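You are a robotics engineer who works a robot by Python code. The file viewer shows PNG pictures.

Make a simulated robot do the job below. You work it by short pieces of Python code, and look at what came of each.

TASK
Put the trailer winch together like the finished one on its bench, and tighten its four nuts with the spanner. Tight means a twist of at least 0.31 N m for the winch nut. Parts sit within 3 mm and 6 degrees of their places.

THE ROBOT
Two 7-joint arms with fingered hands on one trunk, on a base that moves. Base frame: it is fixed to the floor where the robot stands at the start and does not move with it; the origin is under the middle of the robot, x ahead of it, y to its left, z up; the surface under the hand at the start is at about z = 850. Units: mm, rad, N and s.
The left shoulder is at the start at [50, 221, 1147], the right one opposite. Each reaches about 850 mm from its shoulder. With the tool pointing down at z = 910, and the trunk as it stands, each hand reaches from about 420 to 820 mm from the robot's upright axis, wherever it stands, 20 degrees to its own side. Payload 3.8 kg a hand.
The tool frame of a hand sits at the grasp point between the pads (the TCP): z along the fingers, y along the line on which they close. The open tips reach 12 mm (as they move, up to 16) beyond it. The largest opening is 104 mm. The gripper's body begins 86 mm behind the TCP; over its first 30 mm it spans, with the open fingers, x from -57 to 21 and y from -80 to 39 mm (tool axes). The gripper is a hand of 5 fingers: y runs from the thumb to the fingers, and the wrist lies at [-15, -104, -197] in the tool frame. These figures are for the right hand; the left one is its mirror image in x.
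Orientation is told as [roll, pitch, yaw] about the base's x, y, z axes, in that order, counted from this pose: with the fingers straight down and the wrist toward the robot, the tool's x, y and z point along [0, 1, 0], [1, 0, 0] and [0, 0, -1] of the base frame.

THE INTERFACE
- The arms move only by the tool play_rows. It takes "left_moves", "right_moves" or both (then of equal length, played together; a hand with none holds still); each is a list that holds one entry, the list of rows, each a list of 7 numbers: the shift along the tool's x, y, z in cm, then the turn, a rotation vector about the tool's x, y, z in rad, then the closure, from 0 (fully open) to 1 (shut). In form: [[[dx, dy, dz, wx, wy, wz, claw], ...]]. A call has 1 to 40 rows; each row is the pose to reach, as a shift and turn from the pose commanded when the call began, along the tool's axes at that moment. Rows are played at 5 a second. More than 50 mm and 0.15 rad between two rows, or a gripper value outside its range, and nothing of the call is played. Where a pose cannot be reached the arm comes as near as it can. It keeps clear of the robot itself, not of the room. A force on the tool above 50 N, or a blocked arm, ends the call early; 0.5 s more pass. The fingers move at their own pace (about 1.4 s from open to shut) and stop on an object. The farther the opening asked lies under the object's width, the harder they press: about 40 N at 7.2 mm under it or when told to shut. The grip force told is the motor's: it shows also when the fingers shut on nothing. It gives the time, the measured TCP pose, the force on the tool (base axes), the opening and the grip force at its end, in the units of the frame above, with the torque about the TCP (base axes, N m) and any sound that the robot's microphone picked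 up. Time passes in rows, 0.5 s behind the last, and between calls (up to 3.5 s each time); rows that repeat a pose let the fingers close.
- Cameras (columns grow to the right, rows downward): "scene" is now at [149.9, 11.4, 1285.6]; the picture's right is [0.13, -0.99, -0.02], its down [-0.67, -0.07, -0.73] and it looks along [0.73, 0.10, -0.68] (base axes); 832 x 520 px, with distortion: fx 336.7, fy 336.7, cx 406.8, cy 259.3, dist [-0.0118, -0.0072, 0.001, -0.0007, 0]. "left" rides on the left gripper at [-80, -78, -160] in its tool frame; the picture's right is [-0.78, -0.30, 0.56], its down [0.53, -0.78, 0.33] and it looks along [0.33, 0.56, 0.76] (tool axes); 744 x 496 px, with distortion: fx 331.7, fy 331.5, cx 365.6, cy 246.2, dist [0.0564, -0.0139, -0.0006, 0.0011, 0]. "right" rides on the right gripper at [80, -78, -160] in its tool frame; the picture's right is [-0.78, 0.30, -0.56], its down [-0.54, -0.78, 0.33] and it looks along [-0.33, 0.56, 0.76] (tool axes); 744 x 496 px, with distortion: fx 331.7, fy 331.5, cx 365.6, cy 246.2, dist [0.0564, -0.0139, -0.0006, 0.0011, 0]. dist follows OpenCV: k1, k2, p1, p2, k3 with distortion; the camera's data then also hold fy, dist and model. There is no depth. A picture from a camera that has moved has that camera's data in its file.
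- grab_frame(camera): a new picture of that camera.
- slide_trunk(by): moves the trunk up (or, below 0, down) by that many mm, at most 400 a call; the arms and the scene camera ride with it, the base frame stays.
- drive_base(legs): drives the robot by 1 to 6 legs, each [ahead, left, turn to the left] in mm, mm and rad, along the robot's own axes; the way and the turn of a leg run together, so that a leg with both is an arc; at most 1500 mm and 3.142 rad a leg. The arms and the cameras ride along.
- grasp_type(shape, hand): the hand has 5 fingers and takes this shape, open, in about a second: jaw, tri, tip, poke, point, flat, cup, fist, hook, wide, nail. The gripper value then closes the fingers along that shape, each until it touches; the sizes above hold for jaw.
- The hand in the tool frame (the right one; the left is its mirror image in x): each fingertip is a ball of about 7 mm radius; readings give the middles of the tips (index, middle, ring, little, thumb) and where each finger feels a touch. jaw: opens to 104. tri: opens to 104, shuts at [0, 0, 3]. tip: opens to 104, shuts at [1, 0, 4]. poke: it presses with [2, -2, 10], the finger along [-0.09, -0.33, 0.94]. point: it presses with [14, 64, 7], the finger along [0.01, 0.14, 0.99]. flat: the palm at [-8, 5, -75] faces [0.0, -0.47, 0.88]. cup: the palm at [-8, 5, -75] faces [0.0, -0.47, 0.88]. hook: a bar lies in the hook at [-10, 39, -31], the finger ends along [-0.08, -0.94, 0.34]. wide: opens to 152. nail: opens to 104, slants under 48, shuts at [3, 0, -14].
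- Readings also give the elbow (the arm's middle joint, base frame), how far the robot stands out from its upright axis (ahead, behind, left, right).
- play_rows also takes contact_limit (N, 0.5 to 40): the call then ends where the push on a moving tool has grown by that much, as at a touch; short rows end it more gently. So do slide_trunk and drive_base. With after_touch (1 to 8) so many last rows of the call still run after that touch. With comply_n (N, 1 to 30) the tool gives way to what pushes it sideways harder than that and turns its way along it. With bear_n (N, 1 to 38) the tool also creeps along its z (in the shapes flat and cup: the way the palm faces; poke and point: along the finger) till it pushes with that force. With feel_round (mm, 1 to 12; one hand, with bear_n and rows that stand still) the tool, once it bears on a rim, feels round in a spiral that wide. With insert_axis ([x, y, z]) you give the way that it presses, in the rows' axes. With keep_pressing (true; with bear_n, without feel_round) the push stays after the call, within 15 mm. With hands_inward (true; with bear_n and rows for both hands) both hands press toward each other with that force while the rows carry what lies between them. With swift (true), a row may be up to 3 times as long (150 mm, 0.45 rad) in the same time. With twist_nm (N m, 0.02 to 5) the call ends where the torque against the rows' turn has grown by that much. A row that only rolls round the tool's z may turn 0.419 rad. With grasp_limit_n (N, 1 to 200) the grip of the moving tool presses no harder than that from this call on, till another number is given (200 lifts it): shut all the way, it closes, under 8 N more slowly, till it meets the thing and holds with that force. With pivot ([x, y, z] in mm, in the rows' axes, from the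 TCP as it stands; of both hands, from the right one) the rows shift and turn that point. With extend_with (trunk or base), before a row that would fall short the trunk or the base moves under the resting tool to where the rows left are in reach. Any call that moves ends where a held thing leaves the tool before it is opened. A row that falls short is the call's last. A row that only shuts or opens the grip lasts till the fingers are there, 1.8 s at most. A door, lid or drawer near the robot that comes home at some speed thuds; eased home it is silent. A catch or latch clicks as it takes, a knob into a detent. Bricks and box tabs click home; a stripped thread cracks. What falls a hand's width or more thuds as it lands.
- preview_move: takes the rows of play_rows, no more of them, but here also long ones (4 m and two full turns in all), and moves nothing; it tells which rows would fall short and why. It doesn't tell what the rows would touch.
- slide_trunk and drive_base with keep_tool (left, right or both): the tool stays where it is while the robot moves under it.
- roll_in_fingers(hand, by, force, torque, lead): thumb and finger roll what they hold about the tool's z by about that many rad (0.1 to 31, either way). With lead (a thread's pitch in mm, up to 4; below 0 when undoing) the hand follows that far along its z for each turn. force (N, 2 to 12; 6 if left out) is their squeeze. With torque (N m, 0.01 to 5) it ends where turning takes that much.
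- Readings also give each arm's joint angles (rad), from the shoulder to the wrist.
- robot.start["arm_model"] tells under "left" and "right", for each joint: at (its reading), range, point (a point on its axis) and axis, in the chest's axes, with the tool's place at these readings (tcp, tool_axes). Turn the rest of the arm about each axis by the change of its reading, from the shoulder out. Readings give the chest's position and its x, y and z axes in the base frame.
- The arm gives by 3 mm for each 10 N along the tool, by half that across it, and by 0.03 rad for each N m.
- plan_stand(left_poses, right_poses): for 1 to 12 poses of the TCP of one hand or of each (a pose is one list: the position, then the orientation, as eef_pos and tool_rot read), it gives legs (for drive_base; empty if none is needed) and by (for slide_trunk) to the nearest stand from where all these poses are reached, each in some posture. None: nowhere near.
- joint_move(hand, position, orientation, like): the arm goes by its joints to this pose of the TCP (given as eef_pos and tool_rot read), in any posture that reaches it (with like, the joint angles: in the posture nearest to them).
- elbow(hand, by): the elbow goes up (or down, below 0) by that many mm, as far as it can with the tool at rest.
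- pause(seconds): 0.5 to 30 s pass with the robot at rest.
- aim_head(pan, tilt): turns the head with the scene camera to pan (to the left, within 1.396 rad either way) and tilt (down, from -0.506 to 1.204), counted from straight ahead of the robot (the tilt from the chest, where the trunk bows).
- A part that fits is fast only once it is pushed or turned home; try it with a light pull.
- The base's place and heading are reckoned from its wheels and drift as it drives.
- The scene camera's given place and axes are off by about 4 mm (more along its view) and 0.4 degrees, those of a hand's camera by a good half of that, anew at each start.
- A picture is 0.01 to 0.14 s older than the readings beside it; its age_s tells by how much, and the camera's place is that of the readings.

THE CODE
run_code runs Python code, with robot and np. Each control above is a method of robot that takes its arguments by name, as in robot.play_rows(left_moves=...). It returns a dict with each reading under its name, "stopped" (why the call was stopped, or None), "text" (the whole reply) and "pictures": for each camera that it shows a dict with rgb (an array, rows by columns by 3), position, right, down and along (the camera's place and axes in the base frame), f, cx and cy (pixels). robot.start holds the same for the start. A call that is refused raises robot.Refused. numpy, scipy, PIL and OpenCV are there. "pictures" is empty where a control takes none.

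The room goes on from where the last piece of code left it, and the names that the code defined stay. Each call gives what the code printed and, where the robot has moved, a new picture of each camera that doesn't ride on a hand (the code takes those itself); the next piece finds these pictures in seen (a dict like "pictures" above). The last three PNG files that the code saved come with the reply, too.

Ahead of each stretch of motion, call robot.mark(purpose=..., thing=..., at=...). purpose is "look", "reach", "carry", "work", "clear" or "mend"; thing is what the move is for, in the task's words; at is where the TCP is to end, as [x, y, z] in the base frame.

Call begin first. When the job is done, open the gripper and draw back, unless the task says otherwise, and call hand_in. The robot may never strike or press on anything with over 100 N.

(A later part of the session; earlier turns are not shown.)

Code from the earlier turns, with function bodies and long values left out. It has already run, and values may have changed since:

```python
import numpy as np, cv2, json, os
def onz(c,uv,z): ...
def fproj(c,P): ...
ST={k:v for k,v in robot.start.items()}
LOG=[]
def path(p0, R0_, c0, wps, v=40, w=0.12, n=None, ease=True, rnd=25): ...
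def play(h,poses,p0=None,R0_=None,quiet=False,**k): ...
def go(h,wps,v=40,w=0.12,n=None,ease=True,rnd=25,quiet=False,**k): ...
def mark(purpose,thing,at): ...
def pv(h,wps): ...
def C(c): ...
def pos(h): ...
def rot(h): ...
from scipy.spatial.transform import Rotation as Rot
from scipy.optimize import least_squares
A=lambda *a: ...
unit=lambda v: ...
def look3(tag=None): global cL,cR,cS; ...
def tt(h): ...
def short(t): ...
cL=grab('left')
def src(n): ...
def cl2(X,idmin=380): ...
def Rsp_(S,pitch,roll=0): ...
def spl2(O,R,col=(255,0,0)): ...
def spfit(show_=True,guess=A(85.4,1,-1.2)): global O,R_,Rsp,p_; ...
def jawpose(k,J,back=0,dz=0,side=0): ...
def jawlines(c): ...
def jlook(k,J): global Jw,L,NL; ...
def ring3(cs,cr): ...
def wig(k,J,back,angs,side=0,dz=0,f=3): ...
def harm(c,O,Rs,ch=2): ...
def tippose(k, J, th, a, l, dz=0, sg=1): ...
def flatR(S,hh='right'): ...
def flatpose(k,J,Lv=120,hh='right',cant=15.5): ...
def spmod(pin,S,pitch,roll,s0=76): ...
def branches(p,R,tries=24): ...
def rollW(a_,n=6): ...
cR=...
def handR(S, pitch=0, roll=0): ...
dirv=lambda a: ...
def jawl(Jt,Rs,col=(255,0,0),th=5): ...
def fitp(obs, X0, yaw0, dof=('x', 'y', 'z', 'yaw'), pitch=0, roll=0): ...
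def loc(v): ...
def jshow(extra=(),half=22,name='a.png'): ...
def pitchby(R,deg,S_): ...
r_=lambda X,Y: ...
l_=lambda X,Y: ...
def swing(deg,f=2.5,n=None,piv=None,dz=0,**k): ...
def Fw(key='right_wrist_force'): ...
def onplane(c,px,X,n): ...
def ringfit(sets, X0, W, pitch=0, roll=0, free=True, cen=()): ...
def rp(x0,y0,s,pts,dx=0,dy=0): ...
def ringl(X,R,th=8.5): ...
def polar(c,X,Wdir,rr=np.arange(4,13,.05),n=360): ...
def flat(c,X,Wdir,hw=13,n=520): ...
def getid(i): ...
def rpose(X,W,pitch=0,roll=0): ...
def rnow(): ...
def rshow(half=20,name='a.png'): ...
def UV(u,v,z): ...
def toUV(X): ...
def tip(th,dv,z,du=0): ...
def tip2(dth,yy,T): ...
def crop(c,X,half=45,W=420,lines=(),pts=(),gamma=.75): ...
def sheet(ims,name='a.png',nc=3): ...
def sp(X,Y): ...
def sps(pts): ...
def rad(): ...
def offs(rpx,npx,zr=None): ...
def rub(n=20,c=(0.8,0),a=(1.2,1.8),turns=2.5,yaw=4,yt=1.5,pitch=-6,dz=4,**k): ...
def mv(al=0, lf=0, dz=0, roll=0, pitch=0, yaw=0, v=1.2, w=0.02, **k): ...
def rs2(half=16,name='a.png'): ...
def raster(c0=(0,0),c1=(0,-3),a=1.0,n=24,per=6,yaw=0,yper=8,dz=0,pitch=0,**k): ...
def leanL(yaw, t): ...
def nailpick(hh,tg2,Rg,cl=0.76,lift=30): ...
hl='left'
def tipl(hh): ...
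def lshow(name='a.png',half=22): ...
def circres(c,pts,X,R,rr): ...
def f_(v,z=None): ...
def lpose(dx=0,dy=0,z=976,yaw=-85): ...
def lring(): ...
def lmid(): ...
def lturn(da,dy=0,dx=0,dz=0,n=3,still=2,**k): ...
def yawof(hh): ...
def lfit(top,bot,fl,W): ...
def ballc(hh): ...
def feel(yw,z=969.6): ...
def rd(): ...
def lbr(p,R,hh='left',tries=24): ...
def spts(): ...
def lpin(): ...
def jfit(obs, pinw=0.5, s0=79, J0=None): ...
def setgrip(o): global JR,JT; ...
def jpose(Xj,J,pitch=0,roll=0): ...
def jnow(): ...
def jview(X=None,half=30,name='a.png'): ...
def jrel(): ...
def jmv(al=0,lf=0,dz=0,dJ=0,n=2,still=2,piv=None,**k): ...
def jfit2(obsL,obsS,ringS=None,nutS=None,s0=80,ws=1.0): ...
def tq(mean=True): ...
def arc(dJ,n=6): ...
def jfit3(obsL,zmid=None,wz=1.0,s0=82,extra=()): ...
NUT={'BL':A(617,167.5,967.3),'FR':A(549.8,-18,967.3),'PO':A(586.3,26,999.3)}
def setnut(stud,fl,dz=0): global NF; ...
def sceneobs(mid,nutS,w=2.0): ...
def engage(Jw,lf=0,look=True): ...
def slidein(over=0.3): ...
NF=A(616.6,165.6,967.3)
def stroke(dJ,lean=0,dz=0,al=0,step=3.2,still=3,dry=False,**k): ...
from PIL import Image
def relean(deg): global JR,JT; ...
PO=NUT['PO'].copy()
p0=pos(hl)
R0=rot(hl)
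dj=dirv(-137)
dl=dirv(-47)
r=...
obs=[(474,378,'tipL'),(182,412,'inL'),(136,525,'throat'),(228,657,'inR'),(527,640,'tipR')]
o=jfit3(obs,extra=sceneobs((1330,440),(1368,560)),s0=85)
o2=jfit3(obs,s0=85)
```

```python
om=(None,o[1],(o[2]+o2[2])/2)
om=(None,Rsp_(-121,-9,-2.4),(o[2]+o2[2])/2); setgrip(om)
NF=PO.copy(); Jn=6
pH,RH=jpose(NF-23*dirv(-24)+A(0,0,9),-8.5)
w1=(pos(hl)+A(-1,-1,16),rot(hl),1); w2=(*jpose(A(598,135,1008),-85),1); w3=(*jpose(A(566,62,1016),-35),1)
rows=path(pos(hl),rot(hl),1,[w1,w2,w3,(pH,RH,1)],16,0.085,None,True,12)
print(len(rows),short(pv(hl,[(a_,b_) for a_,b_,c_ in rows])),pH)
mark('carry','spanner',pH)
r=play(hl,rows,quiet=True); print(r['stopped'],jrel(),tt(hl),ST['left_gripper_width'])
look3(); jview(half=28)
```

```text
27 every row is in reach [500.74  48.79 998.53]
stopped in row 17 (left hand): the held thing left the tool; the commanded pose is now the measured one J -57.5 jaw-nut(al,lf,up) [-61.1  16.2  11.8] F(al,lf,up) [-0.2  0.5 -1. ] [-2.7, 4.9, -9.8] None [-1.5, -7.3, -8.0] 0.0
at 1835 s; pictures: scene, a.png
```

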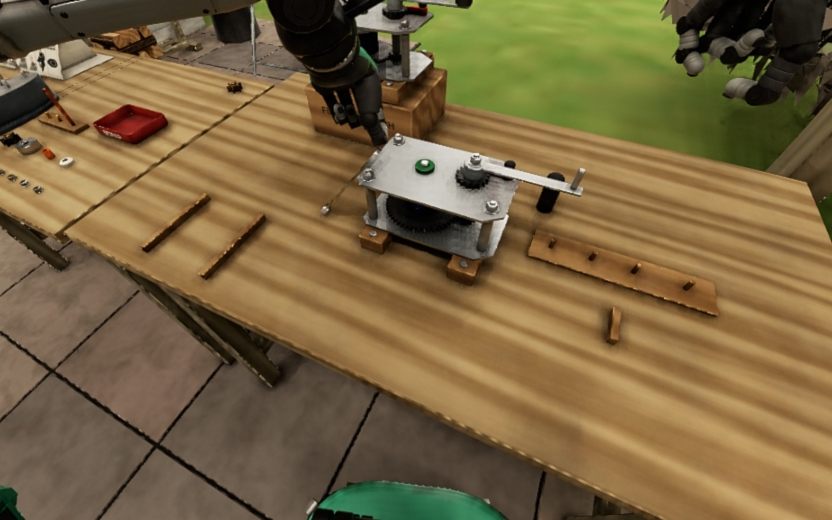

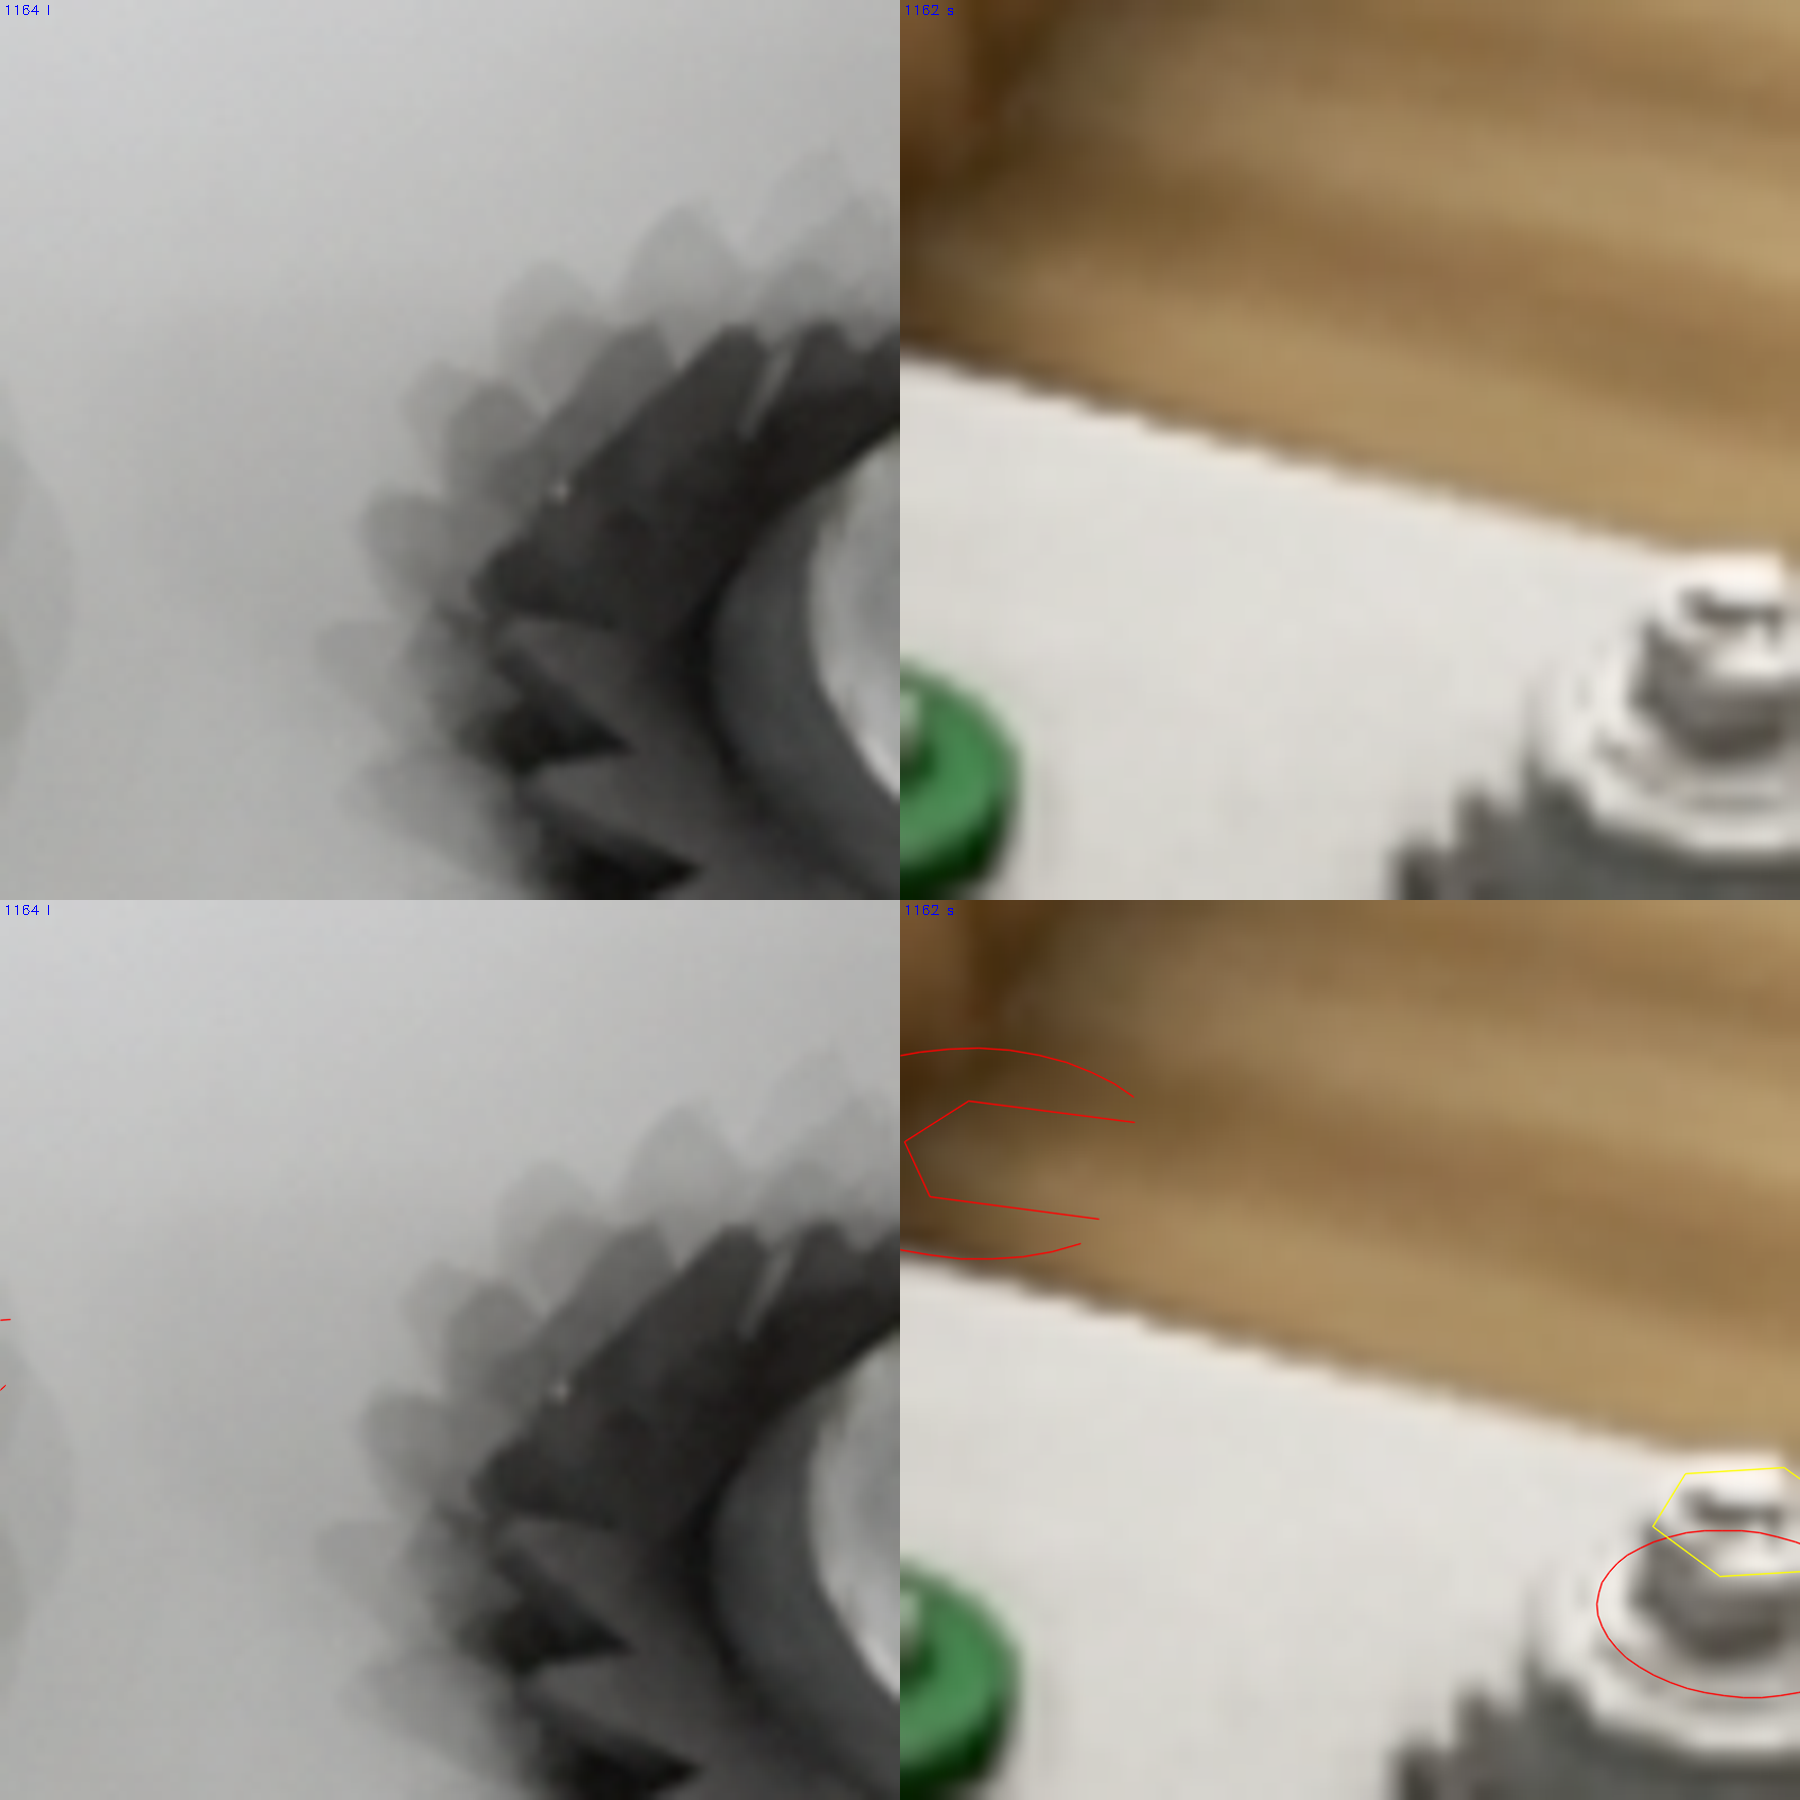

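```python
print(r['text'][-600:])
look3()
sheet([crop(cS,A(550,220,910),110,900),crop(cL,A(550,220,910),120,900)],'a.png',2)
Image.fromarray(cL['rgb']).save('c.png'); Image.fromarray(cR['rgb']).save('b.png'); print(pos(hl),yawof(hl))
```

```text
-62.2], [1.7, -23.4, -14.9]]
right_joint angles: [2.18, 1.232, -1.564, 1.969, -1.525, 1.323, -2.7]
right_elbow: [473.5, -525.0, 1192.3]
left joints allow a turn about the tool's z of: [2.793, -2.094]
trunk travel left (down, up): [-218.0, 239.0]
robot x, y, heading: [107.3, -159.8, 0.462]
stands out: [606.0, 368.0, 466.0, 553.0]
chest position: [119.5, -157.8, 1144.0]
chest axes: [[0.8842, 0.4416, -0.1524], [-0.4469, 0.8946, -0.0004], [0.1362, 0.0684, 0.9883]]
head pan, tilt: [0.099, 0.752]
stopped in row 17 (left hand): the held thing left the tool; the commanded pose is now the measured one
[ 551.72  146.71 1001.5 ] 38.25878706619247
at 1835 s; pictures: a.png, c.png, b.png
```

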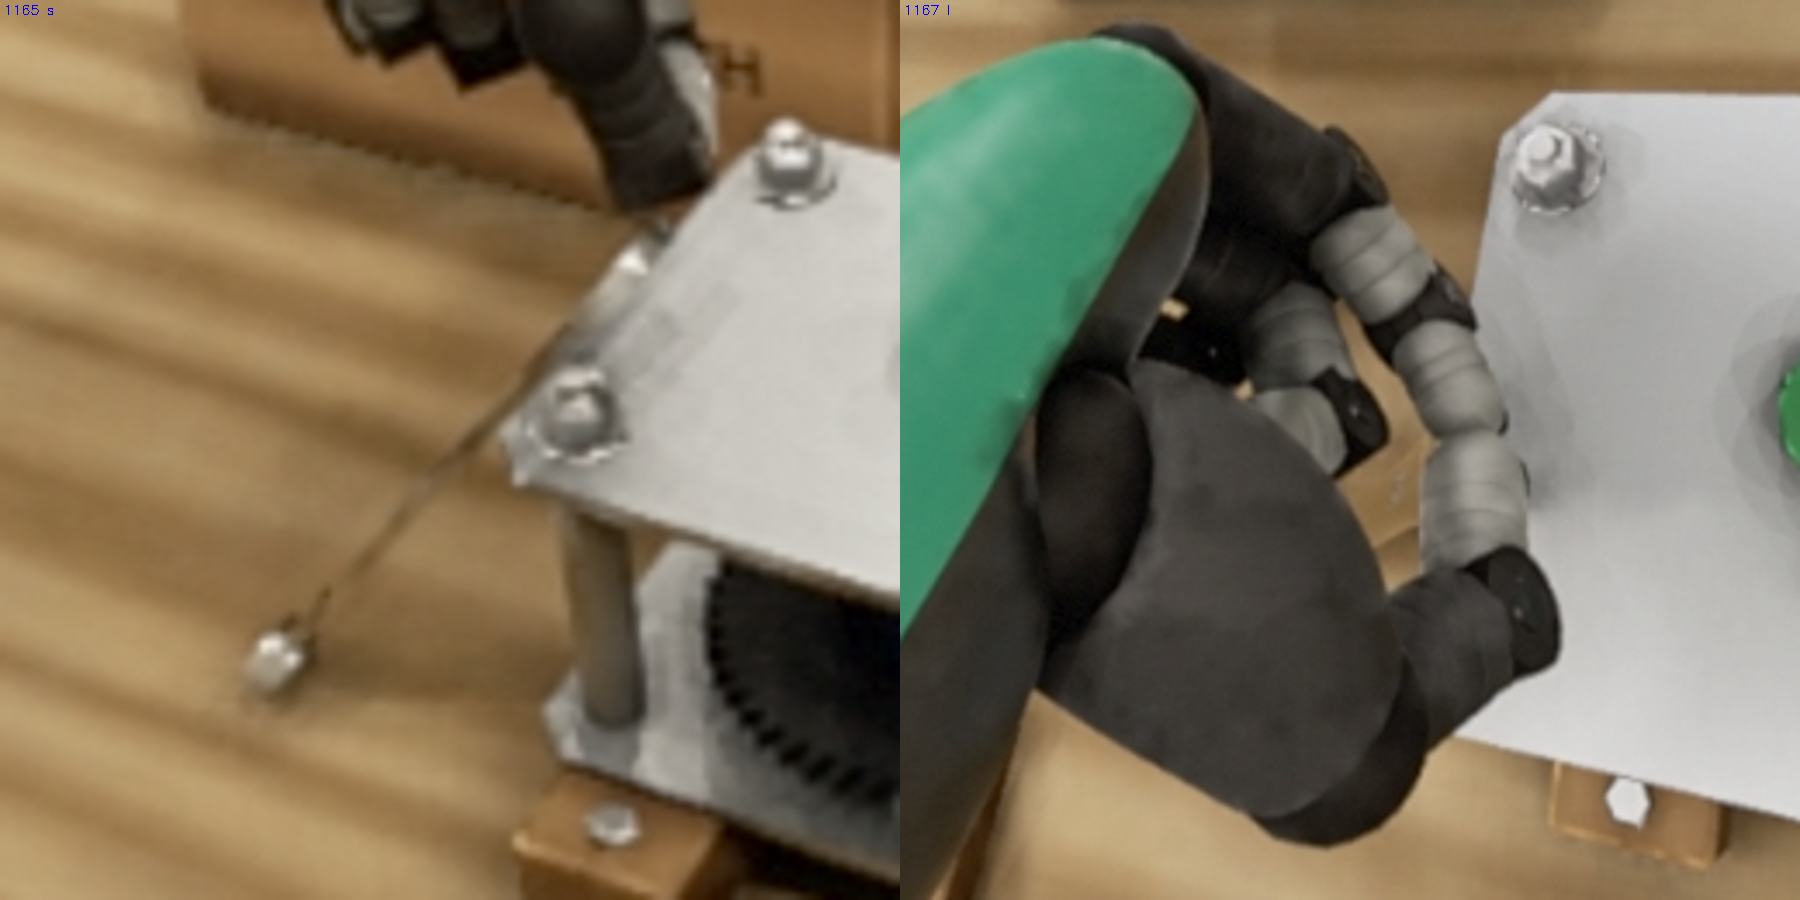

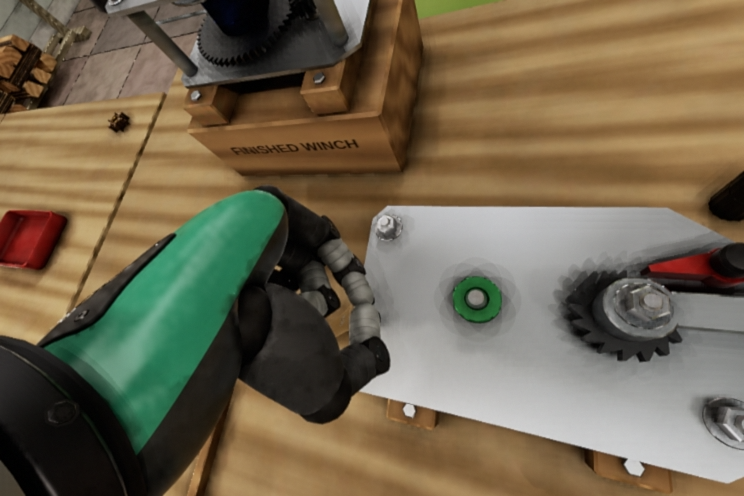

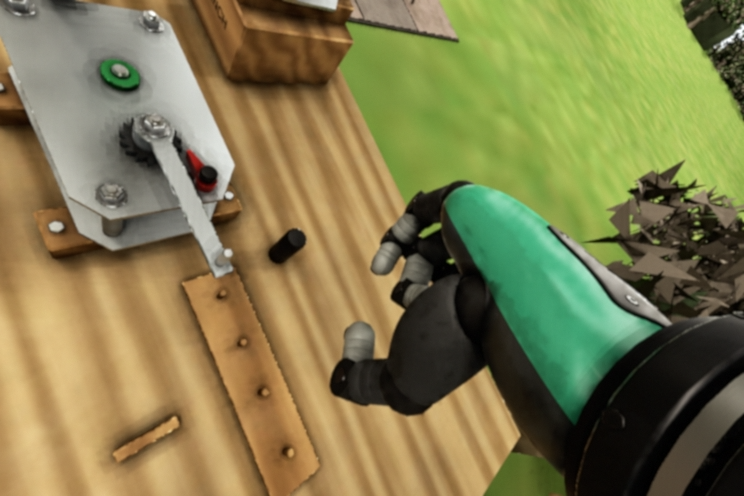

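```python
print(onz(*sp(277,660),858),onz(*sp(640,245),856), toUV(onz(*sp(277,660),858)),toUV(onz(*sp(640,245),856)))
print(onz(*sp(1400,485),856),onz(*sp(1395,540),856))
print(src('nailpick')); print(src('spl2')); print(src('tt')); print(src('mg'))
sheet([crop(cS,A(580,260,855),110,900),crop(cL,onz(*sp(1400,485),856),40,900)],'a.png',2)
```

```text
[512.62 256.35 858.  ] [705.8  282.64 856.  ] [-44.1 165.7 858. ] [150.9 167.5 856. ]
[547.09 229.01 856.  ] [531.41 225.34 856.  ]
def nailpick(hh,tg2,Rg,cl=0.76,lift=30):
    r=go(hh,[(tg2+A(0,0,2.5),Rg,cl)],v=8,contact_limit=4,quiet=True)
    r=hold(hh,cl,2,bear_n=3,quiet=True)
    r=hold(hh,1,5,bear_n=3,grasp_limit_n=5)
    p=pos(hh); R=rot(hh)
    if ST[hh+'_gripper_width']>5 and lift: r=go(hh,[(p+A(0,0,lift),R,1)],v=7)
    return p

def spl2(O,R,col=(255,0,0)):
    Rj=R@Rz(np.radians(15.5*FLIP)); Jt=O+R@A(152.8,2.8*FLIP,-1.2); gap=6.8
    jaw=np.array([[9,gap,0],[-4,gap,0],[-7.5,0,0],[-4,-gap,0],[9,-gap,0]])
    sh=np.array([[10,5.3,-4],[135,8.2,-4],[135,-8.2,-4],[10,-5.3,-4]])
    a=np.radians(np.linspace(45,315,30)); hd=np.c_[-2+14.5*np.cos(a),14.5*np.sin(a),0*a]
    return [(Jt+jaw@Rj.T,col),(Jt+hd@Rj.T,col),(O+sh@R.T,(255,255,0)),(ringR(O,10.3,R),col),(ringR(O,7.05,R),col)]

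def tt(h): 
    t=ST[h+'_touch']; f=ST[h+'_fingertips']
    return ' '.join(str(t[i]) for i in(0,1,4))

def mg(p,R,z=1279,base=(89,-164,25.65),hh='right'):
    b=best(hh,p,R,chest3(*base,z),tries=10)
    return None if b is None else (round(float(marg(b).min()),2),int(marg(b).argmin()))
at 1835 s; pictures: a.png
```

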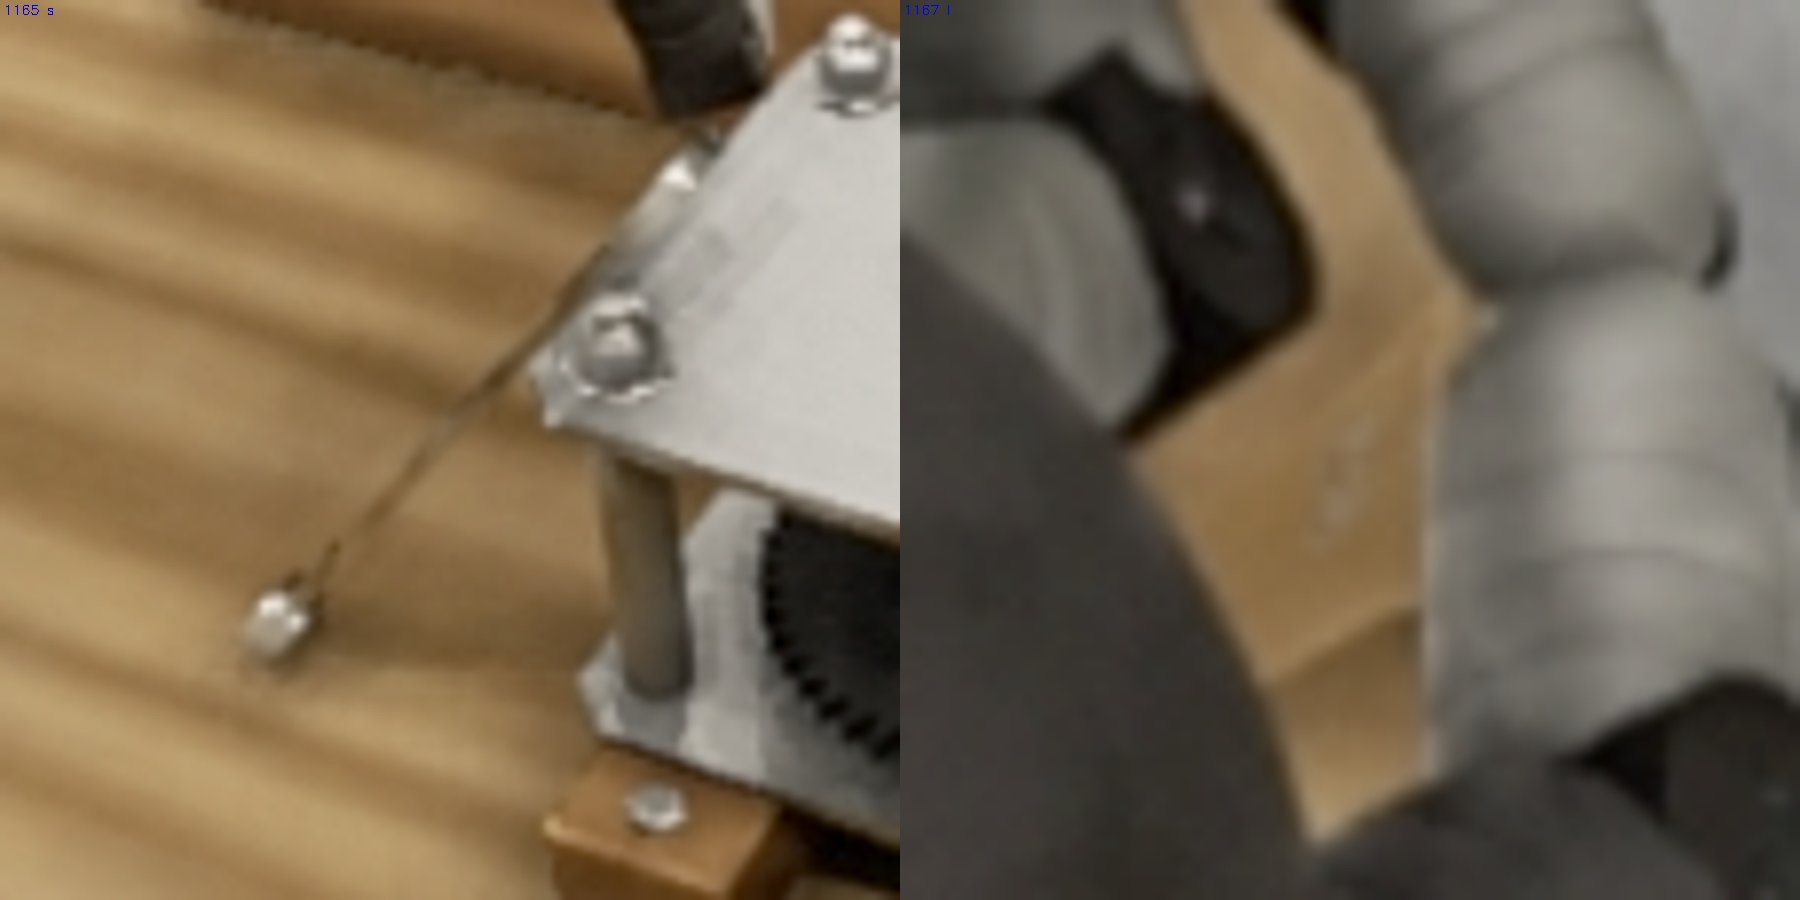

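```python
ringp=onz(*sp(277,625),860); 
for z_ in [950,960,965,970,975]:
    e_=onz(*sp(690,165),z_); print(z_,e_,toUV(e_),np.linalg.norm(e_-ringp))
e_=onz(*sp(690,165),968); d_=unit(e_-ringp); n_=unit(np.cross(d_,dirv(7.2))); w_=np.cross(n_,d_); print(ringp,d_,n_,w_)
Rg=np.c_[-d_,w_,-n_]; print(np.linalg.det(Rg)); G_=ringp+80*d_
tg=G_-Rg@A(-2.6,-1.5,-10.5); pre=tg+45*n_
print(tg,pre,short(pv(hl,[(A(548,230,1010),rot(hl)),(pre,Rg),(tg,Rg)])))
# tip depth vs opening for the nail shape from the log
print(type(LOG),len(LOG),type(LOG[-1]))
print(ST['left_fingertips'],ST['right_fingertips'],ST['right_gripper_width'])
# FR range
for J_ in [33,20,0,-27,-80]:
    p_,R_=jpose(NUT['FR'],J_); print(J_,p_,short(pv(hl,[jpose(NUT['FR']+A(-20,20,50),-30),(p_,R_)])))
```

```text
950 [591.77 192.04 950.  ] [ 26.4  92.  950. ] 136.53529310507375
960 [579.92 182.7  960.  ] [ 13.5  84.2 960. ] 141.45091273573138
965 [574.   178.03 965.  ] [  7.   80.3 965. ] 144.69713587924556
970 [568.07 173.36 970.  ] [  0.6  76.4 970. ] 148.42485307826558
975 [562.15 168.69 975.  ] [ -5.9  72.5 975. ] 152.5987822779564
[510.34 254.58 860.  ] [ 0.41 -0.54  0.74] [-0.1   0.78  0.62] [ 0.91  0.33 -0.26]
1.0
[544.4  205.12 909.96] [540.   240.   938.05] every row is in reach
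<class 'list'> 672 <class 'dict'>
[[-4.5, 5.1, -13.1], [7.7, -4.1, -46.9], [25.7, -7.4, -56.3], [36.9, -8.8, -61.8], [-3.4, -7.9, -15.6]] [[2.0, 22.7, -14.2], [-8.5, -4.3, -46.6], [-24.7, -6.4, -54.4], [-36.8, -7.9, -62.2], [1.7, -23.4, -14.9]] 30.7
33 [492.55 -50.71 957.53] left : row 2 (row 2: the arm would meet the robot's body; short by 11.0 mm and 0.122 rad; another posture of the arm reaches the last pose)
20 [486.66 -36.99 957.53] every row is in reach
0 [483.97 -14.25 957.53] every row is in reach
-27 [492.85  15.23 957.53] every row is in reach
-80 [542.06  47.48 957.53] every row is in reach
at 1835 s; pictures: scene
```

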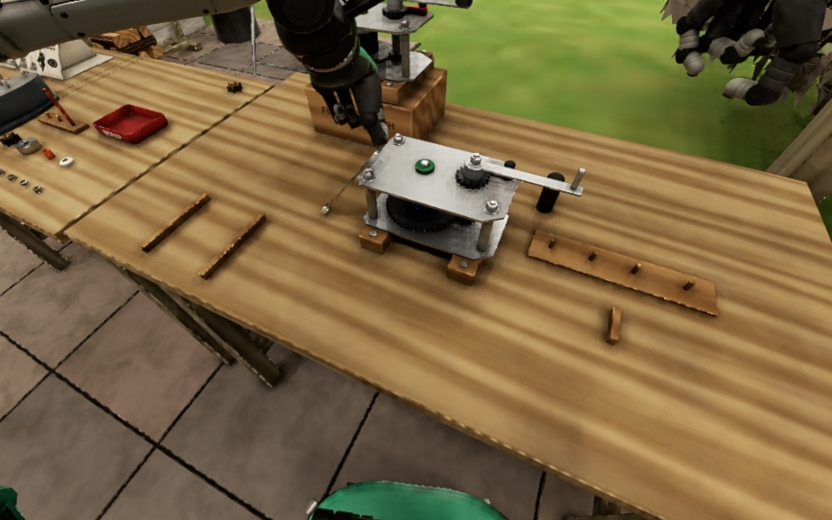

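```python
mark('mend','spanner',pre)
from scipy.spatial.transform import Slerp
def Rmix(Ra,Rb,f): return Ra@Rot.from_rotvec(f*Rot.from_matrix(Ra.T@Rb).as_rotvec()).as_matrix()
R0=rot(hl)
r=go(hl,[(A(545,235,1012),Rmix(R0,Rg,0.45),0.8),(pre+A(0,3,3),Rg,0.74)],v=22,w=0.1,rnd=30,quiet=True); print(r['stopped'],pos(hl),ST['left_gripper_width'])
look3()
sheet([crop(cS,G_,110,900),crop(cL,G_,110,900)],'a.png',2); Image.fromarray(cL['rgb']).save('c.png')
```

```text
None [541.18 242.57 941.1 ] 25.0
at 1837 s; pictures: scene, a.png, c.png
```

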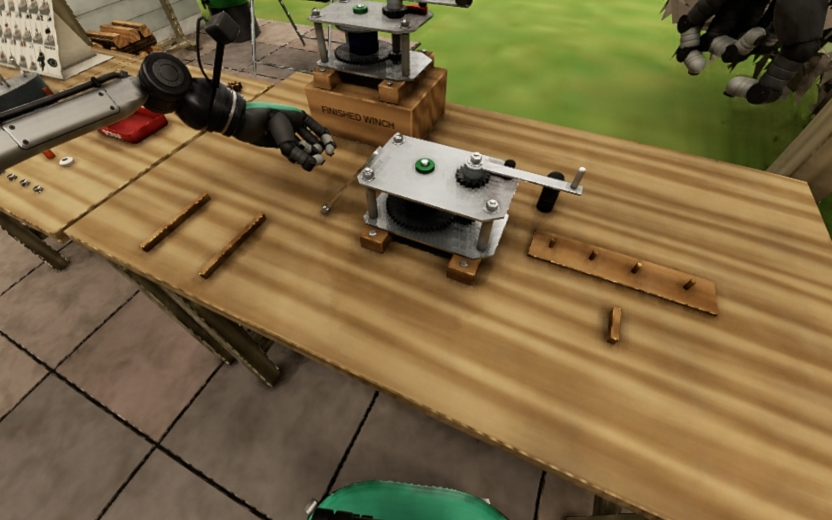

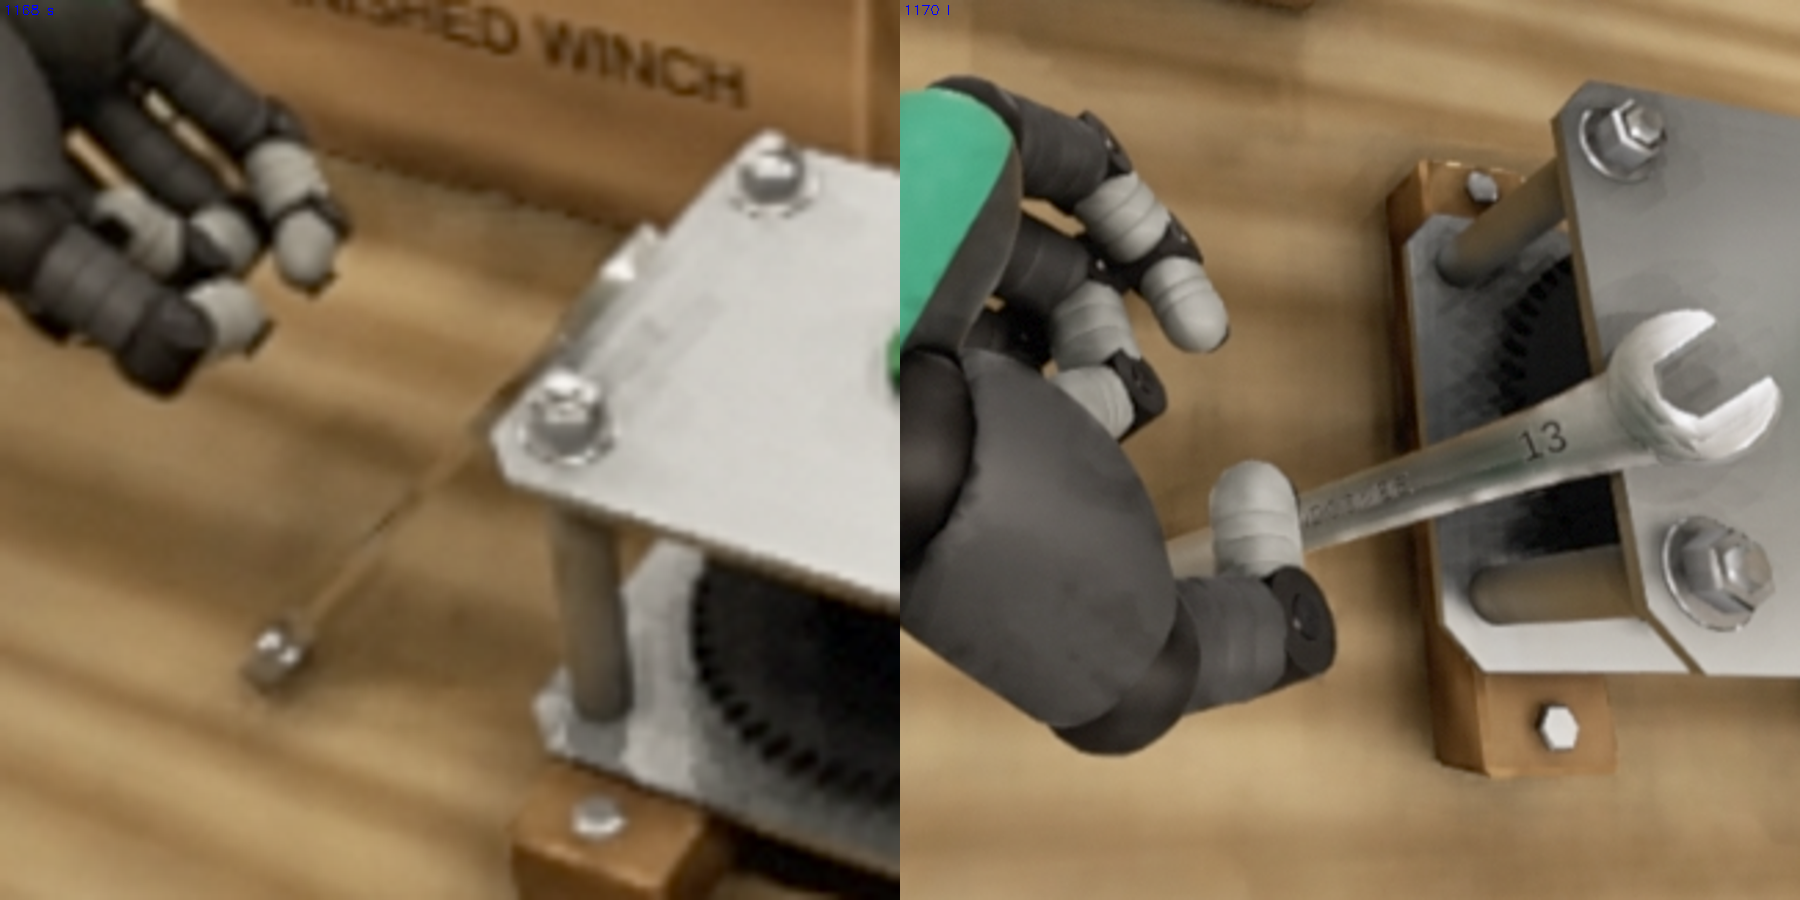

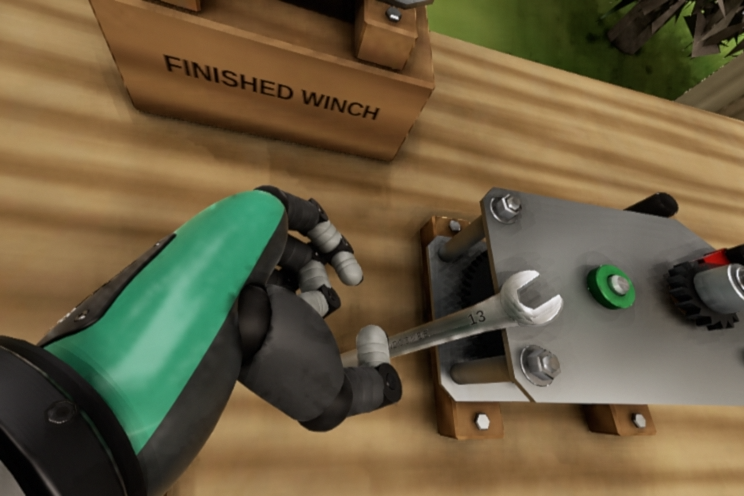

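```python
FLIP=1
SPT={'tipL':A(159.66,11.76,-1.2),'inL':A(147.13,8.28,-1.2),'throat':A(145.57,0.8,-1.2),'inR':A(150.76,-4.82,-1.2),'tipR':A(163.29,-1.35,-1.2)}
Xh=onz(*sp(1690,385),972); Xm=onz(*sp(1400,490),925)
sheet([crop(cL,Xh,25,900),crop(cL,Xm,40,900),crop(cS,ringp,35,900),crop(cS,A(572,178,965),35,900)],'a.png',2)
```

```text
at 1837 s; pictures: a.png
```

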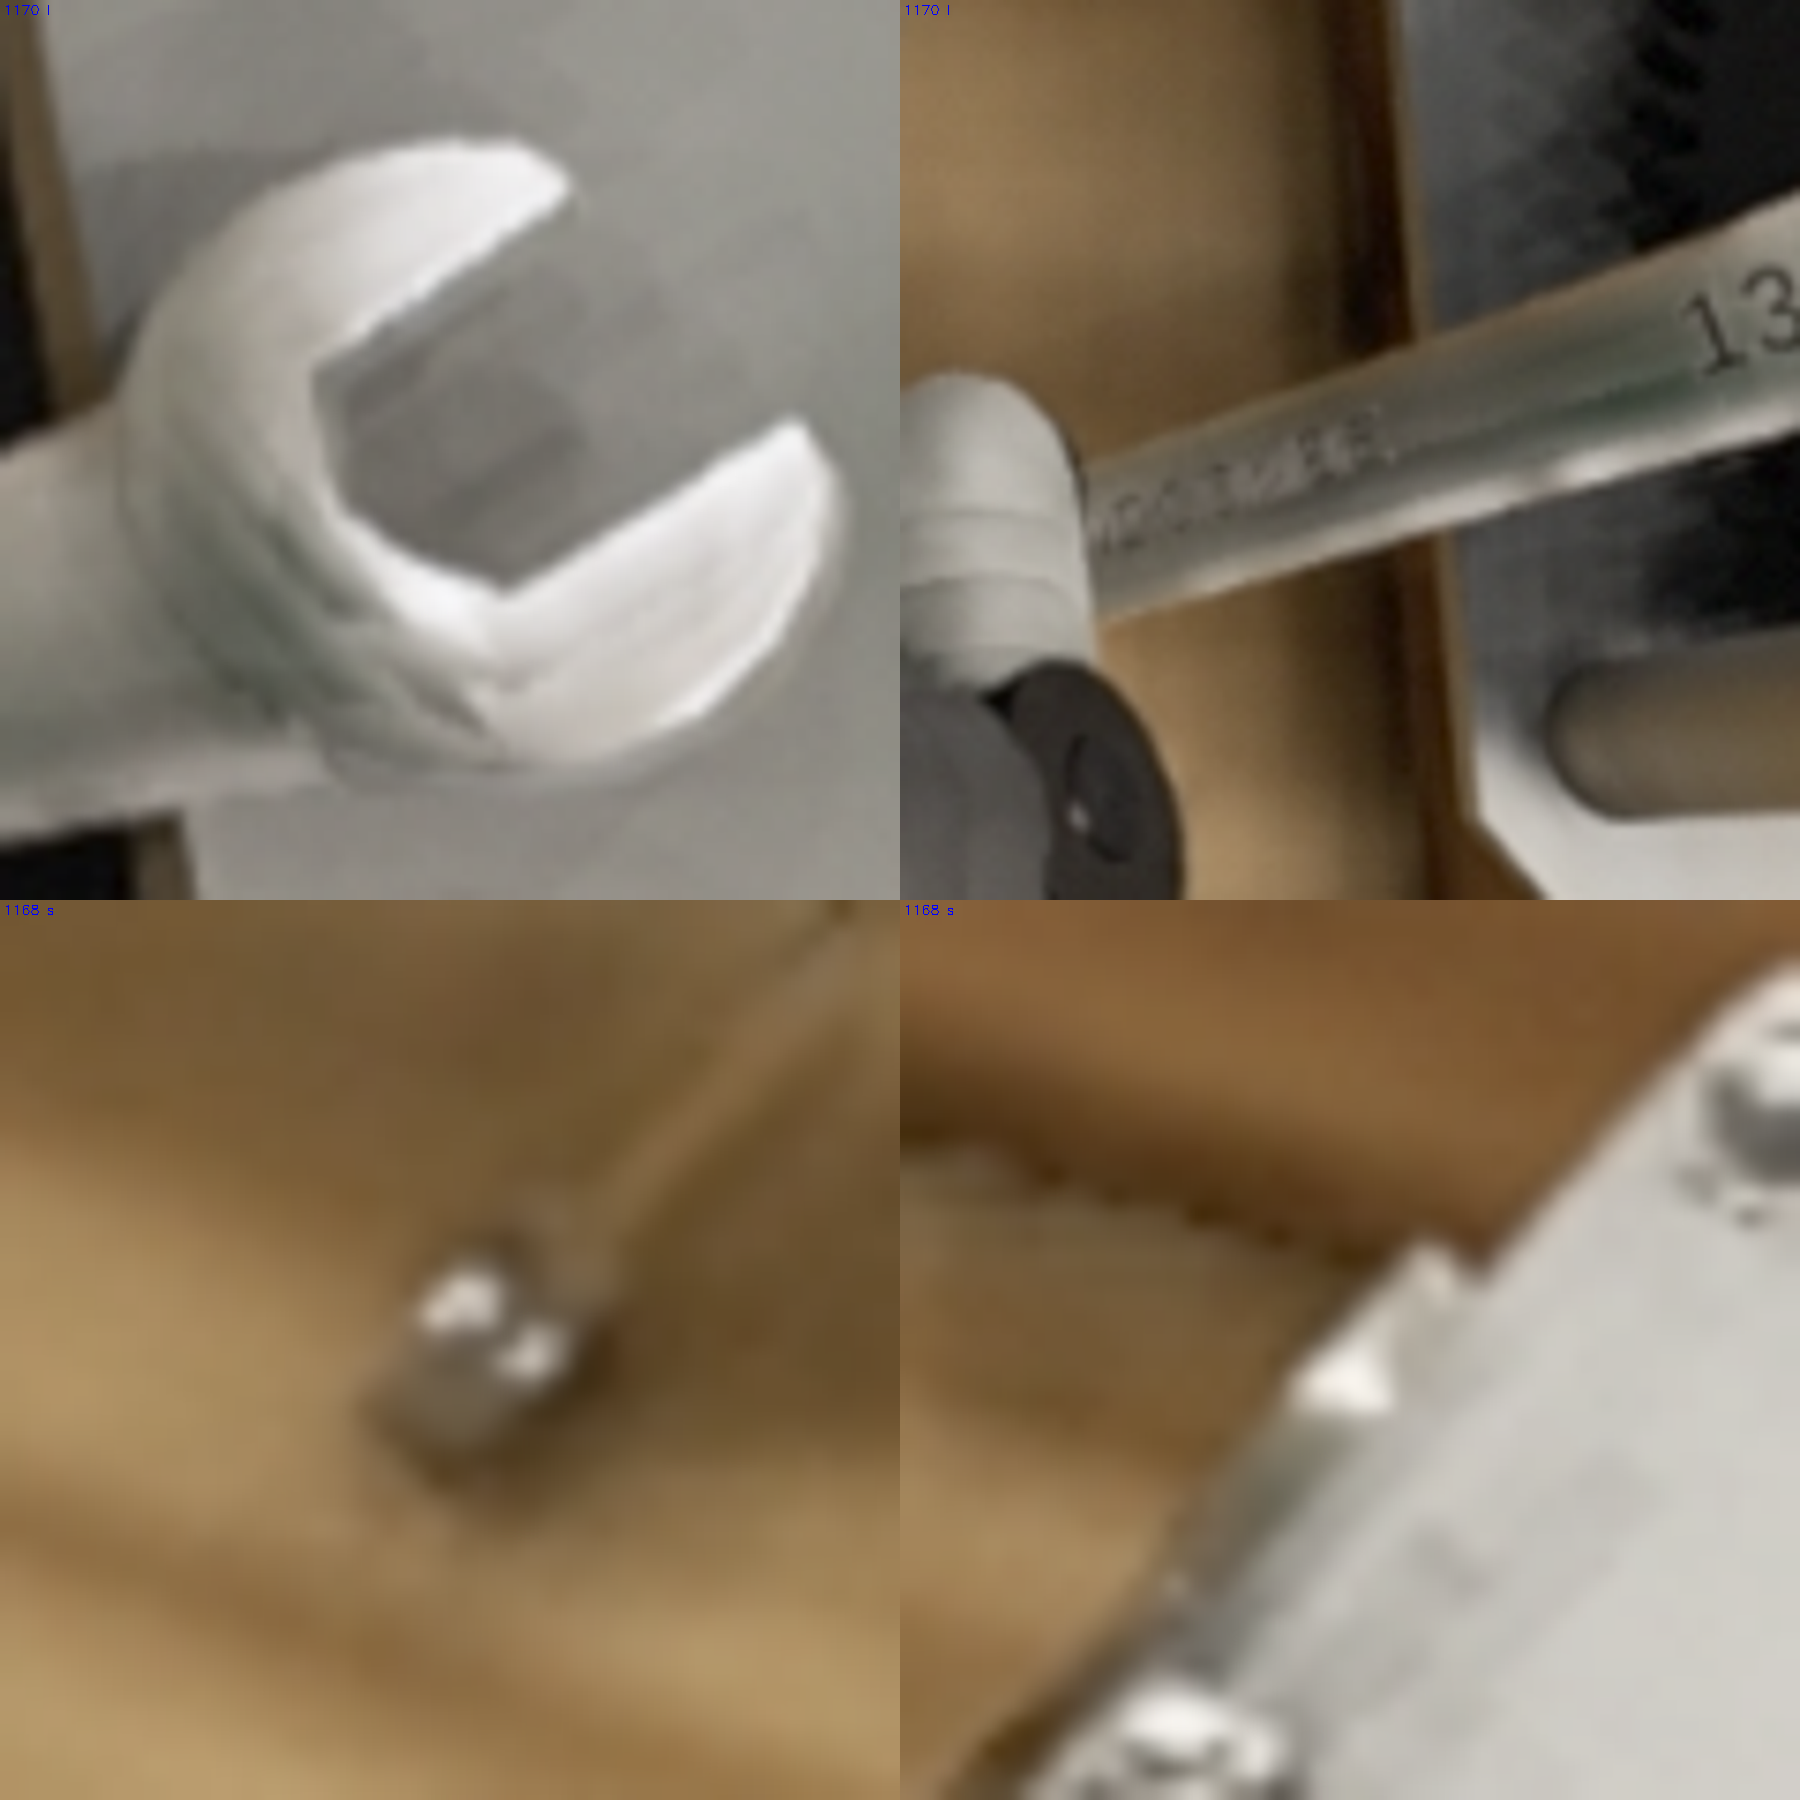

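```python
ob=[(*sp(x,y),SPT[n],1) for x,y,n in [(575,188,'tipL'),(312,375,'inL'),(345,510,'throat'),(507,598,'inR'),(795,420,'tipR')]]
ob+=[(*sp(480,1365),A(0,0,-4.3),1.5),(*sp(1440,1265),A(160,11,-4.3),1.0)]
ln=[(*sp(1400,445),-4),(*sp(1110,543),-4),(*sp(750,1045),-4)]
Rs0=np.c_[d_,w_,n_]; print(np.linalg.det(Rs0))
def un(v): return ringp+v[:3],Rs0@Rot.from_rotvec(np.radians(v[3:6])).as_matrix()
def f(v):
    O,R=un(v); res=[(fproj(c,O+R@P_)[0]-np.array(q))*w for c,q,P_,w in ob]
    for c,q,z in ln:
        a_=fproj(c,O+R@A(20,0,z))[0]; b_=fproj(c,O+R@A(110,0,z))[0]; t_=unit(b_-a_); e=np.array(q)-a_; res.append([t_[0]*e[1]-t_[1]*e[0]])
    low=(O+R@A(0,0,-4.3))[2]-10.3*np.hypot(R[2,0],R[2,1])-4.3*abs(R[2,2])
    res.append([0.3*(low-850)]); res.append([0.2*np.degrees(R[:,2]@dirv(7.2))])
    return np.concatenate(res)
s_=least_squares(f,np.zeros(6)); Os,Rs=un(s_.x); print(s_.x.round(1),s_.fun.round(1)); print(Os,Rs.round(3),toUV(Os+Rs@A(152.8,2.8,-4.3)))
L=spl2(Os,Rs); G_=Os+Rs@A(80,0,-4.2)
tl=tipl(hl)
sheet([crop(cS,G_,90,900,L+tl),crop(cL,G_,90,900,L+tl)],'a.png',2)
```

```text
1.0
[ 0.4  2.3  3.7 -2.7 -0.4 -9.1] [-0.6  0.4  0.5 -1.6  0.1  0.5  0.8 -0.3 -0.9  0.7  0.4 -0.7 -0.3  0.1 -0.5 -0.2  0.   0.1  0.5]
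[510.71 256.92 863.73] [[ 0.26  0.96 -0.06]
 [-0.58  0.2   0.79]
 [ 0.78 -0.17  0.61]] [-14.9  71.  979. ]
Traceback (most recent call last):
  File "code786", line 16, in <module>
    sheet([crop(cS,G_,90,900,L+tl),crop(cL,G_,90,900,L+tl)],'a.png',2)
           ~~~~^^^^^^^^^^^^^^^^^^^
  File "code651", line 6, in crop
    im=overlay(cc,s,box=(x0,y0,x0+2*hh,y0+2*hh),pts=pts,lines=lines,name=None,gamma=gamma)
  File "code103", line 11, in overlay
    for Pp,col in lines:
        ^^^^^^
ValueError: too many values to unpack (expected 2)
at 1837 s; pictures: none, as the robot has not moved
```

```python
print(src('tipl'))
def tips2(hh):
    out=[]
    for i in (0,4):
        c_=pos(hh)+rot(hh)@A(*ST[hh+'_fingertips'][i]); out.append(c_)
    return out
def balll(c,X,r=7,col=(0,255,255)):
    v=unit(X-C(c)['position']) if False else None
    return None
def ballring(cam,X,r=7,col=(0,255,255)):
    cp=cam['position'] if isinstance(cam,dict) else cam.position
    v=unit(X-np.array(cp)); e1=unit(np.cross(v,A(0,0,1))); e2=np.cross(v,e1); a=np.linspace(0,2*np.pi,25)
    return (X+r*(np.outer(np.cos(a),e1)+np.outer(np.sin(a),e2)),col)
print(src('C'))
print(type(cS), [k for k in cS])
```

```text
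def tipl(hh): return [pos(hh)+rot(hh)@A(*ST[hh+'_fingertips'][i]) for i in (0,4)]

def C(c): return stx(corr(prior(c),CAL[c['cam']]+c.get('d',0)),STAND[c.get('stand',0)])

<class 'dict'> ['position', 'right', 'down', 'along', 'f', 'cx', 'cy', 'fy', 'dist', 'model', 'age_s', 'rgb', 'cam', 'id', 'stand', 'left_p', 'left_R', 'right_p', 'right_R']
at 1837 s; pictures: none, as the robot has not moved
```

```python
def ballring(cam,X,r=7,col=(0,255,255)):
    cp=C(cam)['position']
    v=unit(X-np.array(cp)); e1=unit(np.cross(v,A(0,0,1))); e2=np.cross(v,e1); a=np.linspace(0,2*np.pi,25)
    return (X+r*(np.outer(np.cos(a),e1)+np.outer(np.sin(a),e2)),col)
def gview(half=70,X=None,L=None):
    X=G_ if X is None else X; L=spl2(Os,Rs) if L is None else L
    sheet([crop(cS,X,half,900),crop(cL,X,half,900),crop(cS,X,half,900,L+[ballring(cS,t_) for t_ in tipl(hl)]),crop(cL,X,half,900,L+[ballring(cL,t_) for t_ in tipl(hl)])],'a.png',2)
gview(90)
```

```text
at 1837 s; pictures: a.png
```

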